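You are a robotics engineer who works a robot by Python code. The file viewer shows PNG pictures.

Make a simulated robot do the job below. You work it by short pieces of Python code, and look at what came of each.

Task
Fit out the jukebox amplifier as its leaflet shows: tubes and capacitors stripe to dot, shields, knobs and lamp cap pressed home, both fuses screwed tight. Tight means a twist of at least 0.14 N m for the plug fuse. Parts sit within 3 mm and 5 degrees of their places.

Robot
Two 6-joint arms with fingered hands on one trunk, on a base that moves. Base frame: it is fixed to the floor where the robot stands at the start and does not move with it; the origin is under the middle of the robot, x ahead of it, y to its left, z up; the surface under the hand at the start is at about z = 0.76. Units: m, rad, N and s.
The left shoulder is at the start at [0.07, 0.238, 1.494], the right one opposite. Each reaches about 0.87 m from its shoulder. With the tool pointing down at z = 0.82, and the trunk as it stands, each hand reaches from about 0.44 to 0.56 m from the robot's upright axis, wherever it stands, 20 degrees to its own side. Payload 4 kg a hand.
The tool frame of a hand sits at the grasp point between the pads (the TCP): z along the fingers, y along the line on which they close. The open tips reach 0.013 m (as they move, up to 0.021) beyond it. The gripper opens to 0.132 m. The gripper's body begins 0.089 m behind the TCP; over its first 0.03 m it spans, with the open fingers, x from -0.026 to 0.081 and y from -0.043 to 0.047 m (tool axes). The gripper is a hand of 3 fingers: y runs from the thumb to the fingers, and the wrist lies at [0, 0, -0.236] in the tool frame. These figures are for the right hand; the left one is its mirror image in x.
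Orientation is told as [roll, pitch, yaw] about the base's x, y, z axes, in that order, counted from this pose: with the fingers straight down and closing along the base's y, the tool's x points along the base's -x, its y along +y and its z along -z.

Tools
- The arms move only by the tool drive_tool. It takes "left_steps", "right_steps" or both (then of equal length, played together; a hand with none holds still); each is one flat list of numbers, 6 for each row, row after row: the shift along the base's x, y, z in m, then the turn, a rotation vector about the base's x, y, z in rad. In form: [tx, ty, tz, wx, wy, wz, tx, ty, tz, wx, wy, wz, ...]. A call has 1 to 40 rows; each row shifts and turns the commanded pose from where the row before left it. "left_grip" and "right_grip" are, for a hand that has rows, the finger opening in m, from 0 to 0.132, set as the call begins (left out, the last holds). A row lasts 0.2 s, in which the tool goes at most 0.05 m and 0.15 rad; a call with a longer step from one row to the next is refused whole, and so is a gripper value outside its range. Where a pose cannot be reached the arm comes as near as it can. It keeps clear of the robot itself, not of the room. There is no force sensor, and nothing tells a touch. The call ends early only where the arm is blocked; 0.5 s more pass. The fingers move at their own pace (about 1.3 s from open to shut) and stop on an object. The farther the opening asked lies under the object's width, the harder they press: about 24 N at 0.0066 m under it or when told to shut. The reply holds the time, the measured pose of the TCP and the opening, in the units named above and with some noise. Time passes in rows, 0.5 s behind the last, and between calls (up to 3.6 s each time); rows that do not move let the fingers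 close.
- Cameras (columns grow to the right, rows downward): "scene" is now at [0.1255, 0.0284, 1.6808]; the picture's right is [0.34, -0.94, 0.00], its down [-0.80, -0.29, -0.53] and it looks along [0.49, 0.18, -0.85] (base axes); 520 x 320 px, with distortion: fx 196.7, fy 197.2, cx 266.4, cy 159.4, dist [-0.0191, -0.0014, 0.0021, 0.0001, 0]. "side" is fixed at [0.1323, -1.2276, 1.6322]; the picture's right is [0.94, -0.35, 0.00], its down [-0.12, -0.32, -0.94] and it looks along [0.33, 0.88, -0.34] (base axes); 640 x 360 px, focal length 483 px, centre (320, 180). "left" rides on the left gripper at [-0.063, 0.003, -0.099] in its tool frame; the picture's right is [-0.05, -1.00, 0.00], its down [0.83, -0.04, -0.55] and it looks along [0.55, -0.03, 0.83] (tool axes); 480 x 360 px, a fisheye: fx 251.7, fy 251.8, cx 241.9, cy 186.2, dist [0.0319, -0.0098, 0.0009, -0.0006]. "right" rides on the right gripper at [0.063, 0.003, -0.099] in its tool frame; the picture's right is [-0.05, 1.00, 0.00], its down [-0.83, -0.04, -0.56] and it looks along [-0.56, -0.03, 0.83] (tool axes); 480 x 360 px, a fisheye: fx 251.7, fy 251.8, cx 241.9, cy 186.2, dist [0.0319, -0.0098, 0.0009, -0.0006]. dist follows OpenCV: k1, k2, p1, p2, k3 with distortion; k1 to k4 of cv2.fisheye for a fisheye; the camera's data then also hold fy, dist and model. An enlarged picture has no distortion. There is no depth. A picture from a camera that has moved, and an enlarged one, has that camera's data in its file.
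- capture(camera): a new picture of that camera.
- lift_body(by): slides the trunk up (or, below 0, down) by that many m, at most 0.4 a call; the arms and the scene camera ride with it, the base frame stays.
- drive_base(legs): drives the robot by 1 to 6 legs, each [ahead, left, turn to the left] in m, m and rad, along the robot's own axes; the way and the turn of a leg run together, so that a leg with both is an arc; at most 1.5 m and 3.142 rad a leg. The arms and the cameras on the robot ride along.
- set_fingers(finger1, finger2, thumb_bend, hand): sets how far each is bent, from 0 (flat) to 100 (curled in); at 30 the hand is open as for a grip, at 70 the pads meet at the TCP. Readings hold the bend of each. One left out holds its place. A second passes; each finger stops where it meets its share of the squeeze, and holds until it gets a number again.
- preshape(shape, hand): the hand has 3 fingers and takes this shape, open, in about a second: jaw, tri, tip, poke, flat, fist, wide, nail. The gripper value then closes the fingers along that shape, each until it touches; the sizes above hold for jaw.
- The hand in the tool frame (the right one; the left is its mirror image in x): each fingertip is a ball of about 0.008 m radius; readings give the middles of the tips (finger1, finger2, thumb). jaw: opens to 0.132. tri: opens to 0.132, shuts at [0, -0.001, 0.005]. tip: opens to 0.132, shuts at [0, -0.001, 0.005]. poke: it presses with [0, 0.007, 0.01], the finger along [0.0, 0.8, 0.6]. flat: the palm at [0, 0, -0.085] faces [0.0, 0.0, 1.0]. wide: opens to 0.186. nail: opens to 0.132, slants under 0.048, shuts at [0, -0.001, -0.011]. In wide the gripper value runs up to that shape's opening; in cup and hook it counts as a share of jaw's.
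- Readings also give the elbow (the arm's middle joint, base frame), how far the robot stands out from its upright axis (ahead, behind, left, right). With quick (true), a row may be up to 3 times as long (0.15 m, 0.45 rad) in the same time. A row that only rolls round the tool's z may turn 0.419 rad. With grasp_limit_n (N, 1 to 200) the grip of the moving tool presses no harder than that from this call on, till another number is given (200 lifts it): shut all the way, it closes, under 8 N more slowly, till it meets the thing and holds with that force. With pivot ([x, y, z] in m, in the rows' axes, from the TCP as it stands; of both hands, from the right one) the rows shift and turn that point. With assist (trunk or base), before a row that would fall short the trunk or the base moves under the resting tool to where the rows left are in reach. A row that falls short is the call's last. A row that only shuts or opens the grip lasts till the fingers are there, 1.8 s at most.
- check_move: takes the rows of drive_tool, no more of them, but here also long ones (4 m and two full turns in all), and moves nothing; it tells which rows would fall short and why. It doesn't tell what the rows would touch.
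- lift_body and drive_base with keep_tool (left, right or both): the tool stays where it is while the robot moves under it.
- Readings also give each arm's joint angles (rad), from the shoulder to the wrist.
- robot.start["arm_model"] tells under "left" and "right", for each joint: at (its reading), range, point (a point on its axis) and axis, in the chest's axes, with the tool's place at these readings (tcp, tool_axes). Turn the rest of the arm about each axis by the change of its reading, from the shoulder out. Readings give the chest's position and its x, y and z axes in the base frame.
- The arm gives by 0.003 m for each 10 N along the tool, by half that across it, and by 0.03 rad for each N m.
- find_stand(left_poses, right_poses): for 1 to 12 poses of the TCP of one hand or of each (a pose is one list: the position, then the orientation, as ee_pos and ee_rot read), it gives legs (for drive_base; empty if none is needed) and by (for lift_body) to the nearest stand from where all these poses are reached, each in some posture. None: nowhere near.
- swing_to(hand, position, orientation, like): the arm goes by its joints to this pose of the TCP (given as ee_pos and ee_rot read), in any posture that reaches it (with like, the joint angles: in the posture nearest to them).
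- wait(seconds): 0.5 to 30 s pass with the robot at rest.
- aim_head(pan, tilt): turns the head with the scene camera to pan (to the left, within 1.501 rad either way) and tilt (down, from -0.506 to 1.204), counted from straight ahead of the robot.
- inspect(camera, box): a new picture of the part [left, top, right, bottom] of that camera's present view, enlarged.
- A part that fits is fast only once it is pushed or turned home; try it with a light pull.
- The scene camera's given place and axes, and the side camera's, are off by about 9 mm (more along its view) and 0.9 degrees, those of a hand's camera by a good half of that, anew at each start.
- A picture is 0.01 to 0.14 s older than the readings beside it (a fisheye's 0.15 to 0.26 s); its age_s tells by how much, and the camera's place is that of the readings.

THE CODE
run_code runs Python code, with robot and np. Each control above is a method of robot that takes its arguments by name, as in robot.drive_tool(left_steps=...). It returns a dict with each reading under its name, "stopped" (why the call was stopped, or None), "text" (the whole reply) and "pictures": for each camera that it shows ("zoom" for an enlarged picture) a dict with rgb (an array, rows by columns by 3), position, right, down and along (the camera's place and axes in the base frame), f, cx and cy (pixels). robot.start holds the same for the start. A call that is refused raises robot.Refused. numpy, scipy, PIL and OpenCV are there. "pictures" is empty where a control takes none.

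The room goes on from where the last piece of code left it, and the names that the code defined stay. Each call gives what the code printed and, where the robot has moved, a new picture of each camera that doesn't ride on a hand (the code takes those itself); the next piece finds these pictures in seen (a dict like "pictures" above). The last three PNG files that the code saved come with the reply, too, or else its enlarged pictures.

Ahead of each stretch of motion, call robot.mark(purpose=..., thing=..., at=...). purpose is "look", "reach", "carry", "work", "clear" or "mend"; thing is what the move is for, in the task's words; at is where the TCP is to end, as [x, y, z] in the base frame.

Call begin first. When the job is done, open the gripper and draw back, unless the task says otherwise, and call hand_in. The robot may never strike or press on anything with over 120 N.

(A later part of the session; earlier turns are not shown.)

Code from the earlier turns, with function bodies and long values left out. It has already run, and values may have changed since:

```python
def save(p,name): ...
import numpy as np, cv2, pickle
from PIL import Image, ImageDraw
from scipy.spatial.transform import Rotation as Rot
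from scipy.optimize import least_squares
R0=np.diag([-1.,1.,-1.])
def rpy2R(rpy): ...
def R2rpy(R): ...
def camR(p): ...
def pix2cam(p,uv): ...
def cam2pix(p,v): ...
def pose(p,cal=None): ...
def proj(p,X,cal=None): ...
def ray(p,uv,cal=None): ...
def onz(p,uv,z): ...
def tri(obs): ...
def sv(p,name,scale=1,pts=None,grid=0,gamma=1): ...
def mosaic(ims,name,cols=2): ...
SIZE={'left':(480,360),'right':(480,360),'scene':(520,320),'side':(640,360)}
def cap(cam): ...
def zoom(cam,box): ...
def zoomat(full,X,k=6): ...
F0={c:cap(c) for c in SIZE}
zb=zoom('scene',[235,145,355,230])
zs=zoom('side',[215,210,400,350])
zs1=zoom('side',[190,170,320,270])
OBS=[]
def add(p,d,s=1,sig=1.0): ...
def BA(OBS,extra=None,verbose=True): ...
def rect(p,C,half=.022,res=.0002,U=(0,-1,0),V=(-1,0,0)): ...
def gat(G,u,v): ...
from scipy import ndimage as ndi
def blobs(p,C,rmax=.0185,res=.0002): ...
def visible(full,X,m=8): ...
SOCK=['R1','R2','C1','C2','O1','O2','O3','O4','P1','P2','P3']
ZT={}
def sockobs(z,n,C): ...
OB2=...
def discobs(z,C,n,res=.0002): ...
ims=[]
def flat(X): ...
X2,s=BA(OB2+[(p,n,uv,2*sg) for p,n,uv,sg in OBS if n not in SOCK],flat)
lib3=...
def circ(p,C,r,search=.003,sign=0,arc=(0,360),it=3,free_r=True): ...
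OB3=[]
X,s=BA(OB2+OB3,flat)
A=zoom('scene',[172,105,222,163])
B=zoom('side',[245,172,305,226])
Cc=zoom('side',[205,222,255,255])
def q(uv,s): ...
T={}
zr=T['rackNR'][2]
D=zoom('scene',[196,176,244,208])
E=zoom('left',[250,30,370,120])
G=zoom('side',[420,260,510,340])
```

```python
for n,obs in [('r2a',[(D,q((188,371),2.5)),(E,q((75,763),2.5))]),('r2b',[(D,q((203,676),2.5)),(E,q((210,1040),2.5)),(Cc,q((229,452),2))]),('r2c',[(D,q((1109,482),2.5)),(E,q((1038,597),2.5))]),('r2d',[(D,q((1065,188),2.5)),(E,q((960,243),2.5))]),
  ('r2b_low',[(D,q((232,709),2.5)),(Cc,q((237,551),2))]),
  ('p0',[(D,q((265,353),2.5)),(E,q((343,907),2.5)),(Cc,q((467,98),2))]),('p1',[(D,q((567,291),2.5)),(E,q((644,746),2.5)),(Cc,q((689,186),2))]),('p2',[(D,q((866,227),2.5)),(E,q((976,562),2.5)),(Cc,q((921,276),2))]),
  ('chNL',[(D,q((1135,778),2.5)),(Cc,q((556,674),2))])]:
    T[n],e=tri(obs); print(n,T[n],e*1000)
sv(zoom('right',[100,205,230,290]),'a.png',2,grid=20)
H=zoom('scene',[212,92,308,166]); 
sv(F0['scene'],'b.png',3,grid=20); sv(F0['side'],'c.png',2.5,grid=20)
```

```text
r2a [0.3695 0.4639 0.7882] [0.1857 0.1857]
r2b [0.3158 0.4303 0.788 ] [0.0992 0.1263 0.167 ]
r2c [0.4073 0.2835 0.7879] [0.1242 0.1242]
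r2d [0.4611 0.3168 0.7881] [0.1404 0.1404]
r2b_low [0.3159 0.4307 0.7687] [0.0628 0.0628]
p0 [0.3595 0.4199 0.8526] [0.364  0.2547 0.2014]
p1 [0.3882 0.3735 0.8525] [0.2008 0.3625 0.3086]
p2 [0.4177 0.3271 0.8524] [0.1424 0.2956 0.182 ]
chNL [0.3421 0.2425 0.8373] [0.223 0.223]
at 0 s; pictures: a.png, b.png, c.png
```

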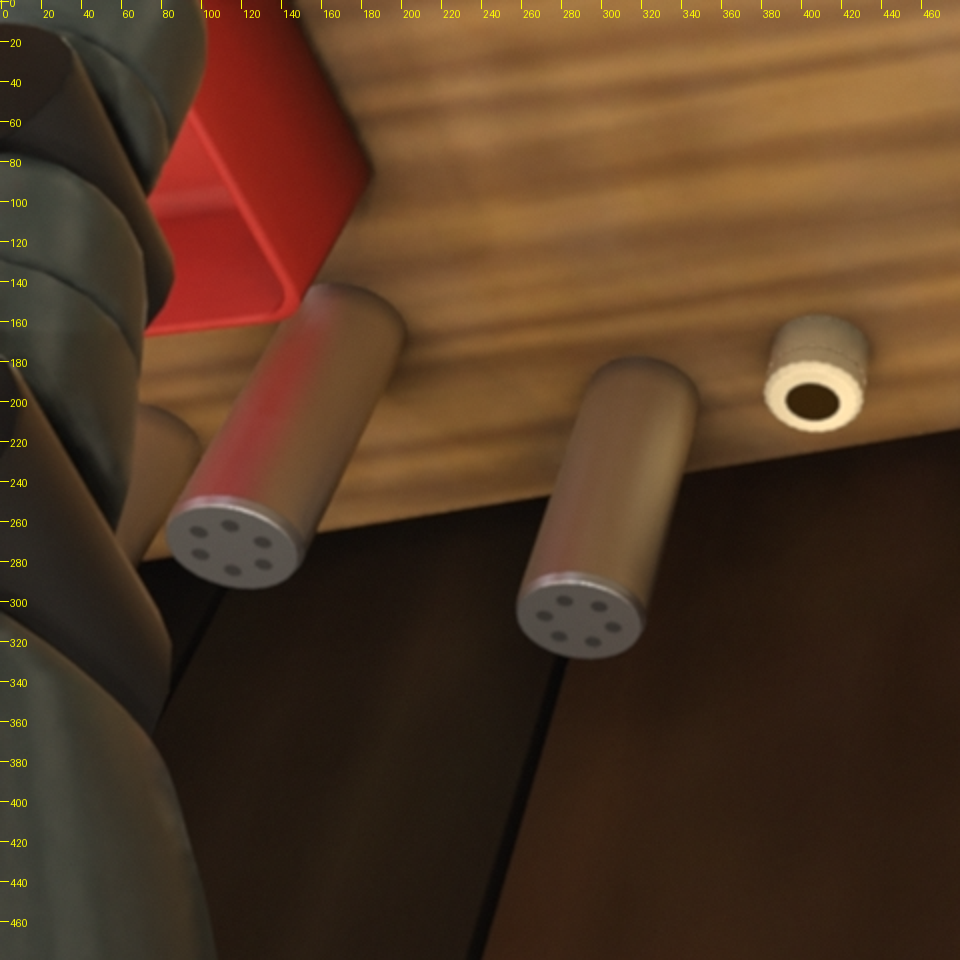

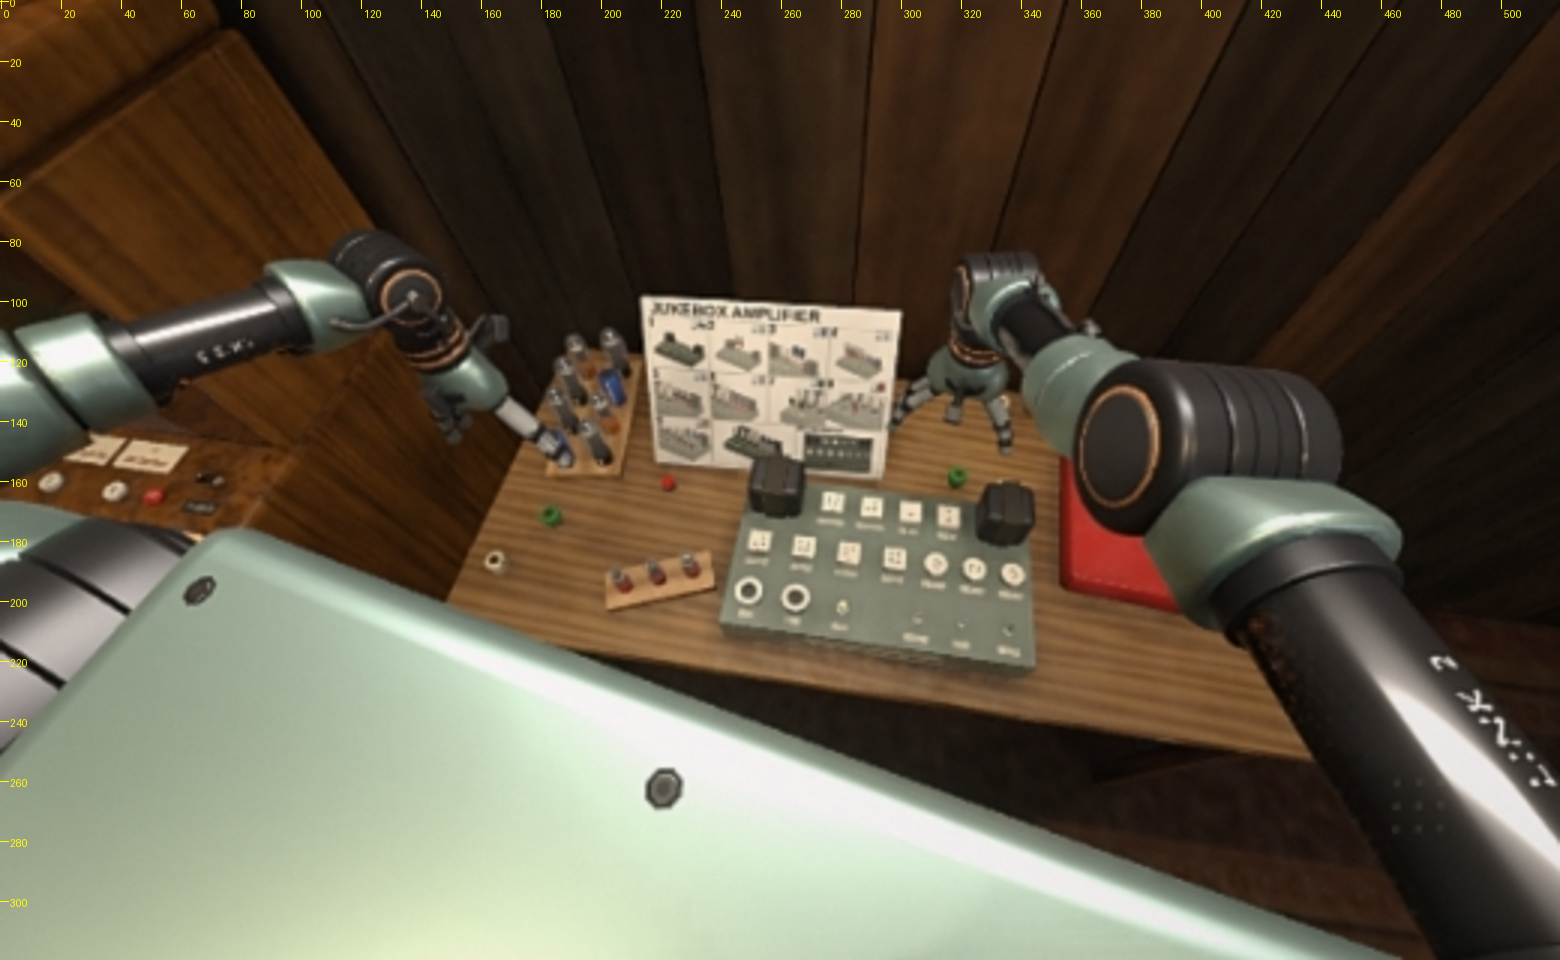

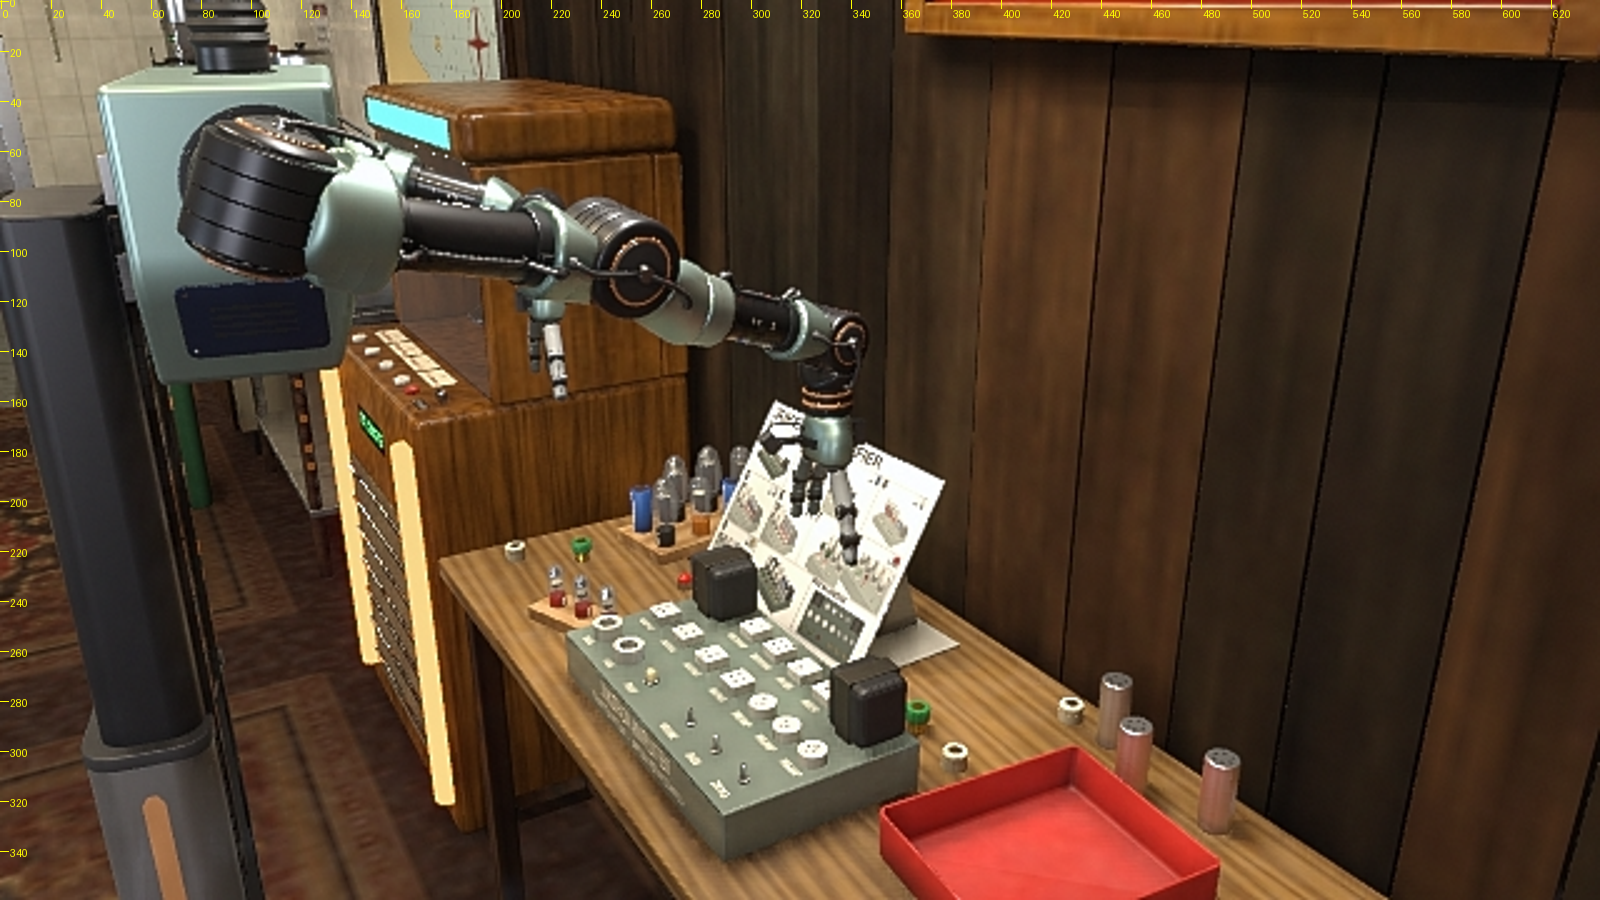

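```python
S=zoom('right',[100,205,230,290]);sc=F0['scene'];sd=F0['side']
def avg(l): return np.mean(l,0)
for n,obs in [('sh0',[(S,q(avg([(564,600),(599,606),(613,627),(593,641),(559,636),(544,615)]),2)),(G,q(avg([(449,101),(470,92),(499,99),(508,114),(487,123),(458,116)]),2))]),
 ('sh1',[(S,q(avg([(198,531),(230,525),(262,542),(263,564),(233,570),(200,554)]),2)),(G,q(avg([(523,255),(553,254),(578,269),(571,285),(540,286),(516,271)]),2))]),
 ('lfTL',[(sc,q((641,296),3)),(sd,q((776,400),2.5))]),('lfTR',[(sc,q((902,311),3)),(sd,q((945,481),2.5))]),
 ('K1',[(zb,(300,226)),(zs,q((408,320),1.7))]),('K2',[(zb,(357,234)),(zs,q((451,367),1.7))]),('K3',[(zb,(416,242)),(zs,q((500,417),1.7))]),('L',[(zb,(205,213)),(zs,q((338,254),1.7))]),
 ('lamp',[(A,q((1207,915),3)),(zs1,q((659,369),1.7))]),
 ('tr1a',[(zb,(112,27)),(zs,q((484,40),1.7))]),('tr2',[(zb,(403,113)),(zs,q((663,264),1.7))]),
 ('jk',[(sc,q((232,30),3)),(sd,q((684,152),2.5))]),('chNR',[(zb,(450,291)),(zs,q((465,506),1.7))])]:
    T[n],e=tri(obs); print(n,T[n],e*1000)
print('sh2',onz(G,q(avg([(831,372),(863,370),(891,387),(885,405),(853,405),(826,389)]),2),T['sh1'][2]))
zt=.768
for n,p,uv in [('tabNL',sd,q((440,562),2.5)),('tabN2',sd,q((680,898),2.5)),('tabN3',sc,q((1300,760),3)),('tabB1',sd,q((1390,898),2.5)),('tabB2',sd,q((915,588),2.5)),('tabFL',A,q((660,185),3)),('lfBL',sc,q((654,465),3)),('lfBR',sc,q((884,478),3))]: print(n,onz(p,uv,zt))
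for n,uv in [('jk_fr',(465,830)),('jk_leg',(505,890))]: print(n,onz(sd,q(uv,2.5),0))
for uv in [(1075,747),(882,808),(1218,862)]: print('tray',onz(sd,q(uv,2.5),.83))
for uv in [(410,55),(470,38),(530,65),(465,80)]: print('t1',onz(zs,q(uv,1.7),T['tr1a'][2]))
for uv in [(650,255),(725,228),(785,265),(700,290)]: print('t2',onz(zs,q(uv,1.7),T['tr1a'][2]))
ims=[]
for n in ['K1','L','lamp','knobR1']:
    C=T[n] if n in T else X[n]
    t,_=pose(sd); d=C-t; d[2]=0; d/=np.linalg.norm(d); U=np.array([d[1],-d[0],0])
    im,_=rect(zoomat(sd,C),C-[0,0,.008],.03,.00015,U,(0,0,-1)); ims.append(sv(im,None,1,grid=40))
for C in [X['fuseR']-[0,0,.01],X['F2'],X['P2'],X['O4']]:
    t,_=pose(sd); d=C-t; d[2]=0; d/=np.linalg.norm(d); U=np.array([d[1],-d[0],0])
    im,_=rect(zoomat(sd,C),C-[0,0,.008],.03,.00015,U,(0,0,-1)); ims.append(sv(im,None,1,grid=40))
mosaic(ims,'a.png',4)
```

```text
sh0 [ 0.9489 -0.1517  0.8574] [0.0862 0.0862]
sh1 [ 0.9122 -0.2429  0.8573] [0.1308 0.1308]
lfTL [0.7447 0.5264 1.0359] [0.1843 0.1843]
lfTR [0.8416 0.1181 1.0352] [0.6246 0.6246]
K1 [ 0.4403 -0.0305  0.8583] [1.7146 1.7146]
K2 [ 0.4519 -0.0934  0.8581] [1.3936 1.3936]
K3 [ 0.4642 -0.1575  0.8586] [1.6214 1.6214]
L [0.4198 0.0766 0.8546] [0.2805 0.2805]
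lamp [0.5615 0.4429 0.791 ] [0.0475 0.0475]
tr1a [0.587  0.252  0.9193] [1.081 1.081]
tr2 [ 0.5919 -0.1085  0.9121] [3.1795 3.1795]
jk [0.7534 1.0831 1.3627] [4.4464 4.4464]
chNR [ 0.4277 -0.206   0.8373] [0.1439 0.1439]
sh2 [ 0.9633 -0.3303  0.8573]
tabNL [0.207  0.6828 0.768 ]
tabN2 [ 0.37   -0.2324  0.768 ]
tabN3 [ 0.4426 -0.5943  0.768 ]
tabB1 [ 1.0575 -0.4903  0.768 ]
tabB2 [0.9025 0.3199 0.768 ]
tabFL [0.8063 0.8038 0.768 ]
lfBL [0.5961 0.4953 0.768 ]
lfBR [0.7053 0.0826 0.768 ]
jk_fr [0.2063 1.0008 0.    ]
jk_leg [0.2607 0.7844 0.    ]
tray [ 0.8462 -0.2203  0.83  ]
tray [ 0.5915 -0.2449  0.83  ]
tray [ 0.871  -0.4419  0.83  ]
t1 [0.5226 0.2449 0.9193]
t1 [0.5763 0.2585 0.9193]
t1 [0.6055 0.1943 0.9193]
t1 [0.5502 0.1868 0.9193]
t2 [ 0.5874 -0.1037  0.9193]
t2 [ 0.6473 -0.0891  0.9193]
t2 [ 0.6647 -0.1461  0.9193]
t2 [ 0.6013 -0.1546  0.9193]
at 0 s; pictures: a.png
```

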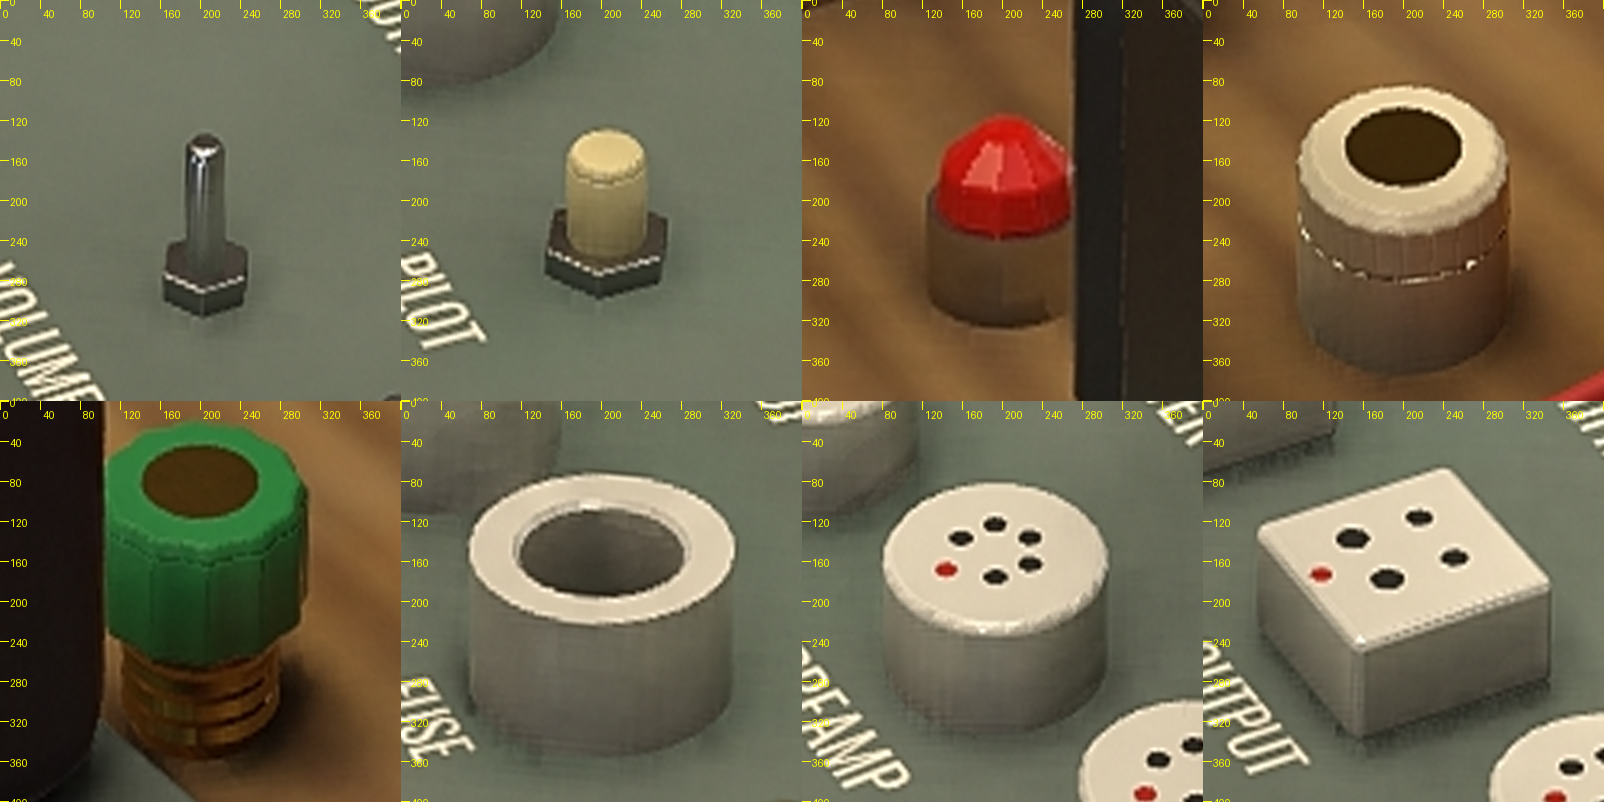

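```python
sv(zoom('side',[290,120,375,235]),'a.png',2.5)
sv(zoom('scene',[295,105,355,155]),'b.png',2.5)
sv(zoom('left',[270,110,420,220]),'c.png',2,gamma=.7,grid=20)
for uv in [(612,385),(600,340),(615,272),(788,260),(765,340)]: print(onz(F0['left'],q(uv,2),.25),onz(F0['left'],q(uv,2),.1))
```

```text
[-0.2231  0.1598  0.25  ] [-0.3271  0.1077  0.1   ]
[-0.1018  0.2111  0.25  ] [-0.1869  0.167   0.1   ]
[0.0637 0.2055 0.25  ] [0.0044 0.1605 0.1   ]
[ 0.1361 -0.2016  0.25  ] [ 0.0881 -0.3102  0.1   ]
[-0.0735 -0.2102  0.25  ] [-0.1541 -0.3201  0.1   ]
at 0 s; pictures: a.png, b.png, c.png
```

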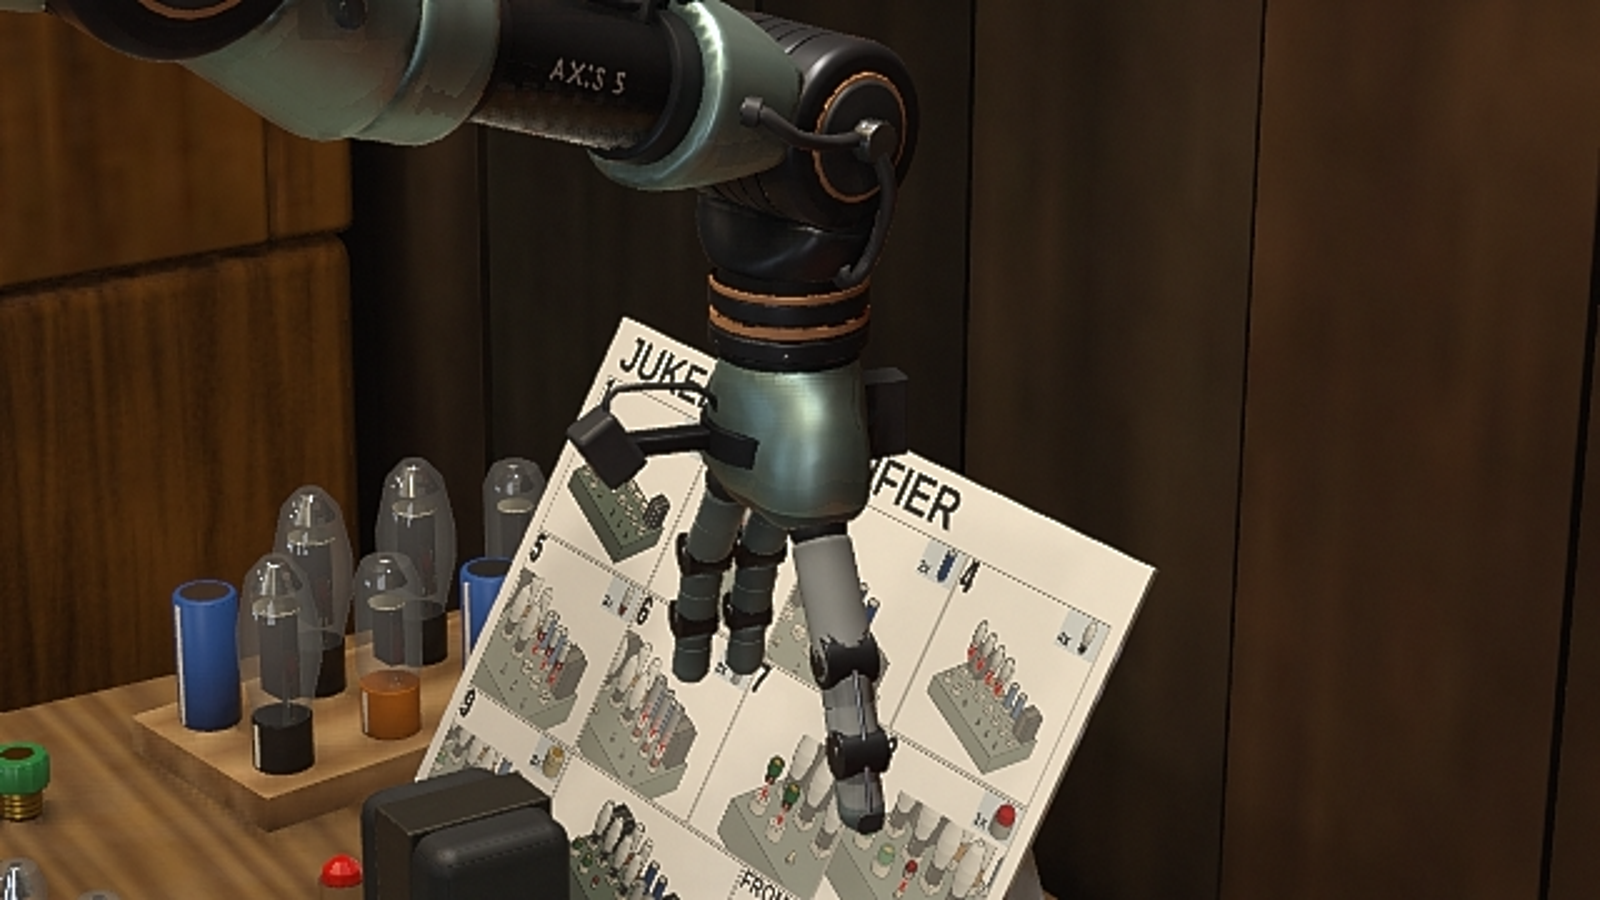

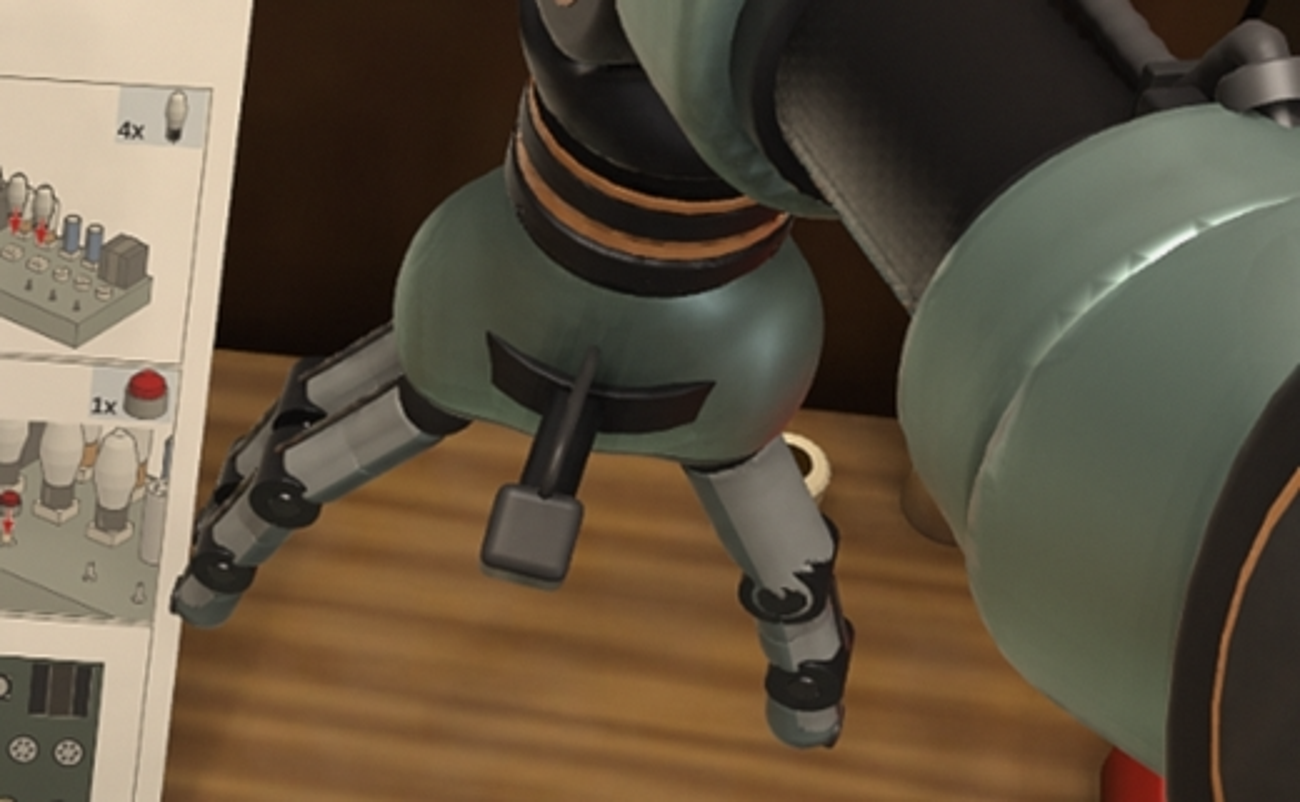

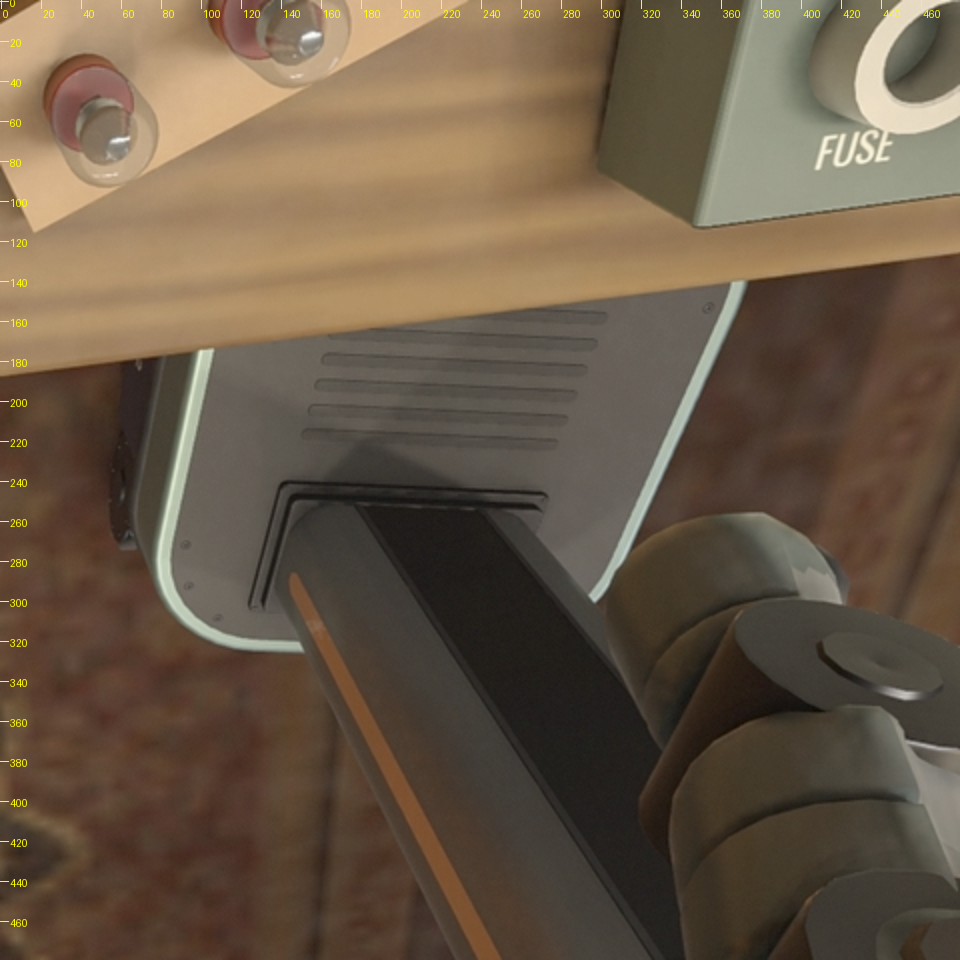

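```python
lib4=r'''
AM=robot.start['arm_model']
def rod(a,t):
    a=np.array(a,float);n=np.linalg.norm(a)
    if n<1e-9: return np.eye(3)
    a=a/n;K=np.array([[0,-a[2],a[1]],[a[2],0,-a[0]],[-a[1],a[0],0]]);return np.eye(3)+np.sin(t)*K+(1-np.cos(t))*K@K
def Rz(t): return rod([0,0,1],t)
def fk(h,qj):
    m=AM[h];R=np.eye(3);t=np.zeros(3);P=[];Ax=[]
    for i in range(7):
        p=np.array(m['point'][i]);a=np.array(m['axis'][i]);P.append(R@p+t);Ax.append(R@a)
        Ri=rod(a,qj[i]-m['at'][i]);t=t+R@(p-Ri@p);R=R@Ri
    return R@np.array(m['tcp'])+t,R@np.array(m['tool_axes']).T,np.array(P),np.array(Ax)
def chest(st): # st = x,y,heading,chest z
    return np.array([st[0],st[1],st[3]])+Rz(st[2])@[.004,.005,0],Rz(st[2])
def ik(h,st,pos,R,q0,it=40):
    c,Rc=chest(st);p=Rc.T@(np.array(pos)-c);Rt=Rc.T@R;qj=np.array(q0,float);rg=np.array(AM[h]['range'])
    for k in range(it):
        t,Rr,P,Ax=fk(h,qj);e=np.r_[p-t,.3*Rot.from_matrix(Rt@Rr.T).as_rotvec()]
        if np.linalg.norm(e)<2e-4: break
        J=np.r_[np.cross(Ax,t-P).T,.3*Ax.T];d=J.T@np.linalg.solve(J@J.T+1e-4*np.eye(6),e)
        qj=np.clip(qj+d*min(1,.5/max(abs(d).max(),1e-9)),rg[:,0],rg[:,1])
    mg=np.delete(np.minimum(qj-rg[:,0],rg[:,1]-qj),2)
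    return qj,np.linalg.norm(e),mg,(Rc@P.T).T+c
def Rdown(yaw): return Rz(yaw)@R0
'''
open('lib4.py','w').write(lib4); exec(lib4)
qL=np.array(robot.start['left_joint angles']);qR=np.array(robot.start['right_joint angles'])
st0=(0,0,0,1.495)
print(ik('left',st0,robot.start['left_ee_pos'],Rdown(0),qL)[:3])
tl={'rl3':(.74,.707,.865),'or3':(.7625,.64,.865),'or3up':(.7625,.64,1.03),'cl0':(.5435,.64,.845),'R1':(.58,.14,.93),'C2':(.614,-.04,.91),'C2up':(.614,-.04,1.05),'O1':(.478,.229,.93),'O4':(.516,.023,.93),'p0':(.36,.42,.83),'P3':(.55,-.15,.895),'fuseL':(.43,.6,.795),'F1':(.395,.213,.87),'knobL':(.328,.65,.785),'K1':(.44,-.03,.86)}
for st in [(.18,.14,0,1.25),(.18,.14,-.2,1.25),(.18,.16,-.3,1.3),(.2,.1,0,1.3),(.2,.2,-.3,1.25)]:
    print(st)
    for n,p in tl.items():
        qj,e,mg,P=ik('left',st,p,Rdown(0),[.3,.6,0,1.2,-1.5,1.3,-1])
        print('  ',n,np.round(qj,2),'err %.3f'%e,'mg %.2f'%mg.min(),'elbow',np.round(P[3],2))
```

```text
(array([-0.2667,  1.3392,  0.    ,  1.8664, -1.8665,  1.3841, -1.2784]), np.float64(3.643362545417556e-05), array([0.8852, 1.2264, 0.6469, 0.9959, 0.6231, 1.7235]))
(0.18, 0.14, 0, 1.25)
   rl3 [ 0.79  0.62  0.    0.81 -2.71  1.69 -1.99] err 0.000 mg 0.15 elbow [0.46 0.57 1.09]
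   or3 [ 0.76  0.51  0.    0.94 -2.77  1.76 -1.87] err 0.000 mg 0.09 elbow [0.46 0.54 1.07]
   or3up [ 0.98  0.56  0.    1.09 -2.79  2.01 -1.86] err 0.044 mg 0.00 elbow [0.49 0.55 1.13]
   cl0 [-0.53  1.57  0.    1.86 -1.73  1.07 -1.24] err 0.001 mg 0.62 elbow [0.28 0.7  1.24]
   R1 [-0.34 -0.4   0.    2.51 -2.86  2.01 -3.  ] err 0.470 mg 0.00 elbow [0.18 0.26 0.96]
   C2 [-0.37 -0.4   0.    2.32 -2.86  2.01 -3.  ] err 0.535 mg 0.00 elbow [0.17 0.26 0.96]
   C2up [-0.08 -0.4   0.    2.5  -2.86  2.01 -3.  ] err 0.558 mg 0.00 elbow [0.26 0.26 0.95]
   O1 [-0.66 -0.4   0.    2.51 -2.86  2.01 -2.96] err 0.434 mg 0.00 elbow [0.09 0.26 1.  ]
   O4 [-0.76 -0.4   0.    2.51 -2.86  2.01 -3.  ] err 0.502 mg 0.00 elbow [0.07 0.26 1.02]
   p0 [-0.84  0.76  0.    2.51 -2.66  1.64 -0.92] err 0.061 mg 0.00 elbow [0.1  0.6  1.07]
   P3 [-0.81 -0.4   0.    2.51 -2.86  2.01 -3.  ] err 0.604 mg 0.00 elbow [0.06 0.26 1.02]
   fuseL [-0.75  1.33  0.    2.15 -1.99  1.07 -1.08] err 0.106 mg 0.37 elbow [0.34 0.69 1.27]
   F1 [-1.15 -0.4   0.    2.51 -2.86  1.83 -2.92] err 0.408 mg 0.00 elbow [-0.01  0.26  1.1 ]
   knobL [-1.13  1.64  0.    2.21 -1.82  0.59 -1.1 ] err 0.249 mg 0.02 elbow [0.17 0.67 1.14]
   K1 [-1.15 -0.4   0.    2.51 -2.86  2.01 -3.  ] err 0.548 mg 0.00 elbow [-0.01  0.26  1.1 ]
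(0.18, 0.14, -0.2, 1.25)
   rl3 [ 0.37  1.    0.    1.04 -2.24  1.63 -1.81] err 0.000 mg 0.38 elbow [0.44 0.61 1.1 ]
   or3 [ 0.41  0.89  0.    1.17 -2.34  1.71 -1.68] err 0.000 mg 0.30 elbow [0.45 0.58 1.08]
   or3up [ 0.66  1.    0.    1.3  -2.29  2.01 -1.63] err 0.024 mg 0.00 elbow [0.48 0.6  1.13]
   cl0 [-0.67  1.64  0.    1.99 -1.66  1.01 -0.97] err 0.163 mg 0.49 elbow [0.34 0.65 1.12]
   R1 [-0.35 -0.4   0.    2.51 -2.86  2.01 -3.  ] err 0.515 mg 0.00 elbow [0.2  0.25 0.96]
   C2 [-0.02 -0.4   0.    2.13 -2.86  2.01 -2.36] err 0.396 mg 0.00 elbow [0.3  0.23 0.96]
   C2up [ 0.04 -0.4   0.    2.5  -2.86  2.01 -3.  ] err 0.587 mg 0.00 elbow [0.32 0.23 0.96]
   O1 [-0.56 -0.4   0.    2.51 -2.86  2.01 -2.38] err 0.340 mg 0.00 elbow [0.14 0.26 0.98]
   O4 [-0.65 -0.4   0.    2.51 -2.86  2.01 -3.  ] err 0.524 mg 0.00 elbow [0.12 0.27 1.  ]
   p0 [-1.09  1.27  0.    2.51 -2.65  1.23 -0.31] err 0.093 mg 0.00 elbow [0.43 0.65 1.25]
   P3 [-0.56 -0.4   0.    2.38 -2.86  1.99 -3.  ] err 0.595 mg 0.00 elbow [0.15 0.26 0.98]
   fuseL [-1.09  1.64  0.    2.25 -1.85  0.68 -0.83] err 0.236 mg 0.07 elbow [0.28 0.66 1.14]
   F1 [-1.15 -0.4   0.    2.51 -2.86  1.84 -2.45] err 0.348 mg 0.00 elbow [0.02 0.29 1.1 ]
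   knobL [-1.15  1.6   0.    2.29 -1.87  0.43 -1.01] err 0.345 mg 0.00 elbow [0.25 0.66 1.14]
   K1 [-1.05 -0.4   0.    2.51 -2.86  2.01 -3.  ] err 0.559 mg 0.00 elbow [0.04 0.29 1.08]
(0.18, 0.16, -0.3, 1.3)
   rl3 [ 0.04  1.12  0.    1.08 -1.99  1.41 -1.72] err 0.000 mg 0.60 elbow [0.44 0.63 1.16]
   or3 [ 0.13  1.01  0.    1.21 -2.14  1.51 -1.58] err 0.000 mg 0.50 elbow [0.45 0.61 1.14]
   or3up [ 0.13  1.37  0.    1.42 -1.79  1.67 -1.42] err 0.000 mg 0.34 elbow [0.45 0.66 1.24]
   cl0 [-1.06  1.75  0.    2.   -1.69  0.53 -0.88] err 0.194 mg 0.09 elbow [0.36 0.67 1.21]
   R1 [-0.37 -0.4   0.    2.51 -2.86  2.01 -2.74] err 0.470 mg 0.00 elbow [0.21 0.27 1.01]
   C2 [ 0.18 -0.4   0.    1.82 -2.86  1.97 -1.56] err 0.248 mg 0.00 elbow [0.36 0.23 1.02]
   C2up [ 0.05 -0.4   0.    2.36 -2.86  2.01 -3.  ] err 0.587 mg 0.00 elbow [0.33 0.23 1.01]
   O1 [-0.6  -0.4   0.    2.51 -2.86  2.01 -2.12] err 0.298 mg 0.00 elbow [0.15 0.29 1.04]
   O4 [-0.66 -0.4   0.    2.51 -2.86  2.01 -3.  ] err 0.544 mg 0.00 elbow [0.13 0.3  1.05]
   p0 [-1.15  0.97  0.    2.51 -2.86  1.16 -0.42] err 0.062 mg 0.00 elbow [0.25 0.67 1.2 ]
   P3 [-0.04 -0.4   0.    1.85 -2.86  1.78 -1.72] err 0.309 mg 0.00 elbow [0.3  0.24 1.  ]
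   fuseL [-1.15  1.64  0.    2.21 -1.84  0.33 -0.95] err 0.292 mg 0.00 elbow [0.32 0.67 1.2 ]
   F1 [-1.15 -0.4   0.    2.51 -2.86  1.62 -2.46] err 0.312 mg 0.00 elbow [0.04 0.33 1.15]
   knobL [-1.15  1.65  0.    2.03 -2.86  0.22  0.16] err 0.295 mg 0.00 elbow [0.4  0.68 1.26]
   K1 [-1.   -0.4   0.    2.51 -2.86  1.89 -3.  ] err 0.552 mg 0.00 elbow [0.06 0.32 1.11]
(0.2, 0.1, 0, 1.3)
   rl3 [ 0.83  0.65  0.    0.54 -2.72  1.5  -2.12] err 0.000 mg 0.14 elbow [0.48 0.53 1.15]
   or3 [ 0.73  0.56  0.    0.79 -2.73  1.6  -1.95] err 0.000 mg 0.13 elbow [0.47 0.51 1.12]
   or3up [ 0.86  0.65  0.    1.07 -2.7   2.   -1.89] err 0.000 mg 0.00 elbow [0.48 0.53 1.16]
   cl0 [-0.52  1.38  0.    1.71 -1.83  1.09 -1.41] err 0.000 mg 0.63 elbow [0.27 0.66 1.24]
   R1 [-0.45 -0.4   0.    2.51 -2.86  2.01 -3.  ] err 0.456 mg 0.00 elbow [0.17 0.22 1.02]
   C2 [-0.51 -0.4   0.    2.32 -2.86  1.86 -3.  ] err 0.494 mg 0.00 elbow [0.15 0.22 1.03]
   C2up [-0.28 -0.4   0.    2.51 -2.86  2.01 -3.  ] err 0.522 mg 0.00 elbow [0.22 0.22 1.01]
   O1 [-0.63 -0.4   0.    2.51 -2.86  2.01 -2.61] err 0.339 mg 0.00 elbow [0.12 0.22 1.04]
   O4 [-0.83 -0.4   0.    2.51 -2.86  2.01 -3.  ] err 0.483 mg 0.00 elbow [0.07 0.22 1.08]
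   p0 [-1.04  1.08  0.    2.48 -2.64  1.22 -0.74] err 0.000 mg 0.03 elbow [0.15 0.62 1.2 ]
   P3 [-0.88 -0.4   0.    2.48 -2.86  2.01 -3.  ] err 0.583 mg 0.00 elbow [0.06 0.22 1.09]
   fuseL [-0.89  1.35  0.    1.96 -1.98  0.83 -1.22] err 0.093 mg 0.27 elbow [0.36 0.65 1.31]
   F1 [-1.14 -0.4   0.    2.51 -2.86  1.64 -2.75] err 0.314 mg 0.00 elbow [0.01 0.22 1.15]
   knobL [-1.15  1.65  0.    2.   -1.74  0.31 -1.34] err 0.246 mg 0.00 elbow [0.19 0.63 1.19]
   K1 [-1.15 -0.4   0.    2.51 -2.86  1.95 -3.  ] err 0.509 mg 0.00 elbow [0.01 0.22 1.15]
(0.2, 0.2, -0.3, 1.25)
   rl3 [-0.47  1.57  0.    1.4  -1.48  1.12 -1.47] err 0.003 mg 0.68 elbow [0.46 0.71 1.24]
   or3 [-0.04  1.19  0.    1.5  -1.95  1.51 -1.34] err 0.000 mg 0.50 elbow [0.45 0.69 1.13]
   or3up [ 0.13  1.47  0.    1.6  -1.66  1.72 -1.25] err 0.010 mg 0.29 elbow [0.46 0.7  1.28]
   cl0 [-0.81  1.67  0.    2.26 -1.74  0.95 -0.65] err 0.213 mg 0.26 elbow [0.38 0.7  1.13]
   R1 [-0.44 -0.4   0.    2.51 -2.86  2.01 -3.  ] err 0.538 mg 0.00 elbow [0.21 0.32 0.97]
   C2 [ 0.06 -0.4   0.    2.04 -2.86  2.01 -2.05] err 0.357 mg 0.00 elbow [0.35 0.27 0.96]
   C2up [ 0.05 -0.4   0.    2.46 -2.86  2.01 -3.  ] err 0.616 mg 0.00 elbow [0.35 0.27 0.96]
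   O1 [-0.79 -0.4   0.    2.51 -2.86  2.01 -2.44] err 0.381 mg 0.00 elbow [0.12 0.35 1.02]
   O4 [-0.7  -0.4   0.    2.51 -2.86  2.01 -3.  ] err 0.560 mg 0.00 elbow [0.14 0.34 1.01]
   p0 [-1.15  0.51  0.    2.51 -2.86  1.44 -0.79] err 0.082 mg 0.00 elbow [0.15 0.63 1.11]
   P3 [-0.42 -0.4   0.    2.24 -2.86  1.82 -2.96] err 0.582 mg 0.00 elbow [0.22 0.31 0.97]
   fuseL [-1.01  1.35  0.    2.51 -1.76  0.79 -1.07] err 0.382 mg 0.00 elbow [0.52 0.67 1.26]
   F1 [-1.15 -0.4   0.    2.51 -2.86  1.58 -3.  ] err 0.444 mg 0.00 elbow [0.06 0.37 1.1 ]
   knobL [-1.15  1.63  0.    2.51 -2.02  0.25 -0.99] err 0.438 mg 0.00 elbow [0.32 0.72 1.16]
   K1 [-1.07 -0.4   0.    2.51 -2.86  2.01 -3.  ] err 0.599 mg 0.00 elbow [0.07 0.36 1.08]
at 0 s; pictures: none, as the robot has not moved
```

```python
lib5=r'''
class Arm:
    def __init__(s,h):
        s.h=h; s.rg=np.array(AM[h]['range']); t,R,P,Ax=fk(h,np.zeros(7)); s.R=R; s.Ax=Ax/np.linalg.norm(Ax,axis=1)[:,None].clip(1e-9); s.S=P[1]; s.W=P[5]; s.E=P[3]
        s.wt=R.T@(P[5]-t)
        s.q4=np.linspace(-.1,2.7,600); s.Wq=np.array([rod(s.Ax[3],a)@(s.W-s.E)+s.E-s.S for a in s.q4]); s.d=np.linalg.norm(s.Wq,axis=1)
        s.i0=s.d.argmax()
    def pos(s,w):
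        w=np.atleast_2d(w)-s.S; d=np.linalg.norm(w,axis=1); dd=s.d[s.i0:][::-1]
        q4=np.interp(d,dd,s.q4[s.i0:][::-1]); u=np.stack([np.interp(q4,s.q4,s.Wq[:,k]) for k in range(3)],1)
        a1,a2=s.Ax[0],s.Ax[1]; up=u-np.outer(u@a2,a2); A=up@a1; B=np.cross(a2,up)@a1; C=w@a1-(u@a2)*(a2@a1)
        rr=np.hypot(A,B); sn=C/rr; ph=np.arctan2(B,A); ac=np.arccos(np.clip(sn,-1,1))
        wrap=lambda x:(x+np.pi)%(2*np.pi)-np.pi
        c1,c2=wrap(ph+ac),wrap(ph-ac); q2=np.where(abs(c1)<abs(c2),c1,c2)
        v=Rot.from_rotvec(np.outer(q2,a2)).apply(u); vp=v-np.outer(v@a1,a1); wp=w-np.outer(w@a1,a1)
        q1=np.arctan2(np.cross(vp,wp)@a1,(vp*wp).sum(1))
        return q1,q2,q4,s.d.max()-d,1-abs(sn)
    def solve(s,st,pos,R,flip=-1):
        c,Rc=chest(st); p=(np.atleast_2d(pos)-c)@Rc; Rt=Rc.T@R
        q1,q2,q4,ds,sn=s.pos(p+Rt@s.wt)
        Ra=(Rot.from_rotvec(np.outer(q1,s.Ax[0]))*Rot.from_rotvec(np.outer(q2,s.Ax[1]))*Rot.from_rotvec(np.outer(q4,s.Ax[3]))).as_matrix()
        M=np.transpose(Ra,(0,2,1))@(Rt@s.R.T); a5,a6,a7=s.Ax[4:7]
        v=M@a7; sg=np.sign(a5@a7); q6=flip*np.arccos(np.clip(sg*v@a5,-1,1))
        u=Rot.from_rotvec(np.outer(q6,a6)).apply(a7); up=u-np.outer(u@a5,a5); vp=v-np.outer(v@a5,a5)
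        q5=np.arctan2(np.cross(up,vp)@a5,(up*vp).sum(1))
        N=(Rot.from_rotvec(np.outer(q5,a5))*Rot.from_rotvec(np.outer(q6,a6))).inv()*Rot.from_matrix(M); q7=N.as_rotvec()@a7
        Q=np.c_[q1,q2,0*q1,q4,q5,q6,q7]
        mg=np.c_[np.minimum(q1-s.rg[0,0],s.rg[0,1]-q1),np.minimum(q2-s.rg[1,0],1.35-q2)+np.minimum(sn,0)*5,np.minimum(ds*10,s.rg[3,1]-q4),2.862-abs(q5),np.minimum(2.007-abs(q6),abs(q6)-.3)]
        return Q,mg
ARM={h:Arm(h) for h in ['left','right']}
'''
open('lib5.py','w').write(lib5); exec(lib5)
print(ARM['left'].d.max(),ARM['left'].q4[ARM['left'].i0],ARM['left'].wt)
print(ARM['left'].solve(st0,robot.start['left_ee_pos'],Rdown(0),1),ARM['right'].solve(st0,robot.start['right_ee_pos'],Rdown(0),-1))
from scipy.optimize import differential_evolution as DE
nT=np.array([.9845,.175])
def best(h,pts,zfree=False,hd=(-1.2,1.2),seed=0,nmax=.26):
    pts=np.array(pts)
    def f(x):
        m=ARM[h].solve(x,pts,Rdown(0))[1].min()
        return -m+10*max(0,x[:2]@nT-nmax)
    r=DE(f,[(-.2,.5),(-.7,.8),hd,(1.15,1.495)],seed=seed,maxiter=60,popsize=12,tol=1e-3,polish=False)
    return np.round(r.x,3),round(-r.fun,3)
def two(p,z0,z1): return [(p[0],p[1],z0),(p[0],p[1],z1)]
RK={'l0':(.5435,.6398),'l1':(.6082,.6616),'l2':(.6737,.6852),'l3':(.74,.7072),'r0':(.5664,.5735),'r1':(.6311,.5945),'r2':(.6981,.6194),'r3':(.7625,.6398)}
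rack=sum([two(p,.85,1.0) for p in RK.values()],[])
print('rack',best('left',rack))
print('rack+R',best('left',rack+two(X['R1'],.92,1.01)+two(X['R2'],.92,1.01)))
print('rack+O',best('left',rack+two(X['O1'],.92,1.0)+two(X['O4'],.92,1.0)))
print('all',best('left',rack+two(X['O1'],.92,1.0)+two(X['O4'],.92,1.0)+two(X['C2'],.91,1.)))
for a,b in [('r1','R1'),('l3','R2'),('l0','C2'),('r2','C1'),('r3','O1'),('r0','O4'),('l1','O3'),('l2','O2')]:
    print(a,b,best('left',two(RK[a],.86,1.0)+two(X[b],.92,1.0)))
```

```text
0.638752331257058 0.18981636060100168 [-0.     -0.     -0.2363]
(array([[-0.2656,  1.338 , -0.    ,  1.866 , -1.8673,  1.3854, -1.2789]]), array([[0.8863, 0.012 , 0.6472, 0.9947, 0.6216]])) (array([[ 1.0867, -0.3781,  0.    ,  0.1898, -0.1795, -1.3132, -1.1861]]), array([[ 1.8804,  0.0233, -0.0112,  2.6825,  0.6938]]))
rack (array([ 0.193,  0.346, -0.287,  1.495]), np.float64(0.327))
rack+R (array([ 0.015,  0.337, -0.343,  1.304]), np.float64(-0.087))
rack+O (array([-0.009,  0.353, -0.393,  1.295]), np.float64(-0.177))
all (array([ 0.021,  0.217, -0.238,  1.249]), np.float64(-0.357))
r1 R1 (array([-0.016,  0.3  , -0.579,  1.474]), np.float64(0.305))
l3 R2 (array([-0.003,  0.372, -0.631,  1.333]), np.float64(0.171))
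l0 C2 (array([-0.046,  0.055, -0.294,  1.303]), np.float64(0.15))
r2 C1 (array([-0.01 ,  0.252, -0.561,  1.362]), np.float64(0.194))
r3 O1 (array([ 0.024,  0.666, -1.047,  1.443]), np.float64(0.268))
r0 O4 (array([-0.105,  0.195, -0.509,  1.403]), np.float64(0.23))
l1 O3 (array([-0.102,  0.329, -0.592,  1.383]), np.float64(0.212))
l2 O2 (array([-0.07 ,  0.479, -0.753,  1.401]), np.float64(0.228))
at 0 s; pictures: none, as the robot has not moved
```

```python
Hb=zoom('scene',[295,105,355,155]);Hs=zoom('side',[290,120,375,235])
pR=np.array(robot.start['right_ee_pos']);RR=rpy2R(robot.start['right_ee_rot'])
def ontoolx(p,uv,x,pos,R):
    t,d=ray(p,uv);t=R.T@(t-pos);d=R.T@d[0];return t+d*(x-t[0])/d[0]
for n,uv,x in [('f knuckle',(430,400),.014),('f pip',(283,505),.023),('f dip',(222,572),.022),('f tip',(203,600),.012),('t base',(735,450),0),('t pip',(778,600),.012),('t dip',(803,688),.011),('t tip',(803,712),0)]:
    print(n,ontoolx(Hb,q(uv,2.5),x,pR,RR))
for n,uv,x in [('f pip',(875,425),.023),('f dip',(828,320),.022),('f tip',(785,302),.012),('t pip',(148,490),.012),('t dip',(172,392),.011),('t tip',(203,367),0)]:
    print(n,ontoolx(F0['right'],q(uv,2),x,pR,RR))
ims=[]
def elev(p,C,half=.07,res=.0003):
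    t,_=pose(p); d=np.array(C)-t; d[2]=0; d/=np.linalg.norm(d); U=np.array([d[1],-d[0],0])
    return rect(p,C,half,res,U,(0,0,-1))[0]
for C in [(*RK['r0'],.849),(*RK['r1'],.849),(*RK['l0'],.849)]: ims.append(sv(elev(B,C,.07,.00025),None,1,grid=40))
ims.append(sv(elev(Cc,(.3882,.3735,.849),.07,.00025),None,1,grid=40))
ims.append(sv(elev(G,(.9633,-.3303,.829),.07,.00025),None,1,grid=40))
mosaic(ims,'a.png',3)
# wall seams
for a,b in [((512,495),(1325,0))]: pass
sv(zoom('side',[380,230,560,360]),'b.png',2,grid=20,gamma=.6)
sv(zoom('right',[170,215,340,300]),'c.png',2,grid=20,gamma=.6)
```

```text
f knuckle [ 0.014   0.0326 -0.0988]
f pip [ 0.023   0.059  -0.0616]
f dip [ 0.022   0.0701 -0.0301]
f tip [ 0.012   0.0744 -0.0045]
t base [ 0.     -0.0351 -0.0912]
t pip [ 0.012  -0.0553 -0.059 ]
t dip [ 0.011 -0.069 -0.029]
t tip [ 0.     -0.0735 -0.0063]
f pip [ 0.023   0.0516 -0.0619]
f dip [ 0.022   0.0631 -0.0319]
f tip [ 0.012   0.0715 -0.0047]
t pip [ 0.012  -0.0515 -0.0584]
t dip [ 0.011  -0.0627 -0.0309]
t tip [ 0.     -0.0734 -0.0043]
at 0 s; pictures: a.png, b.png, c.png
```

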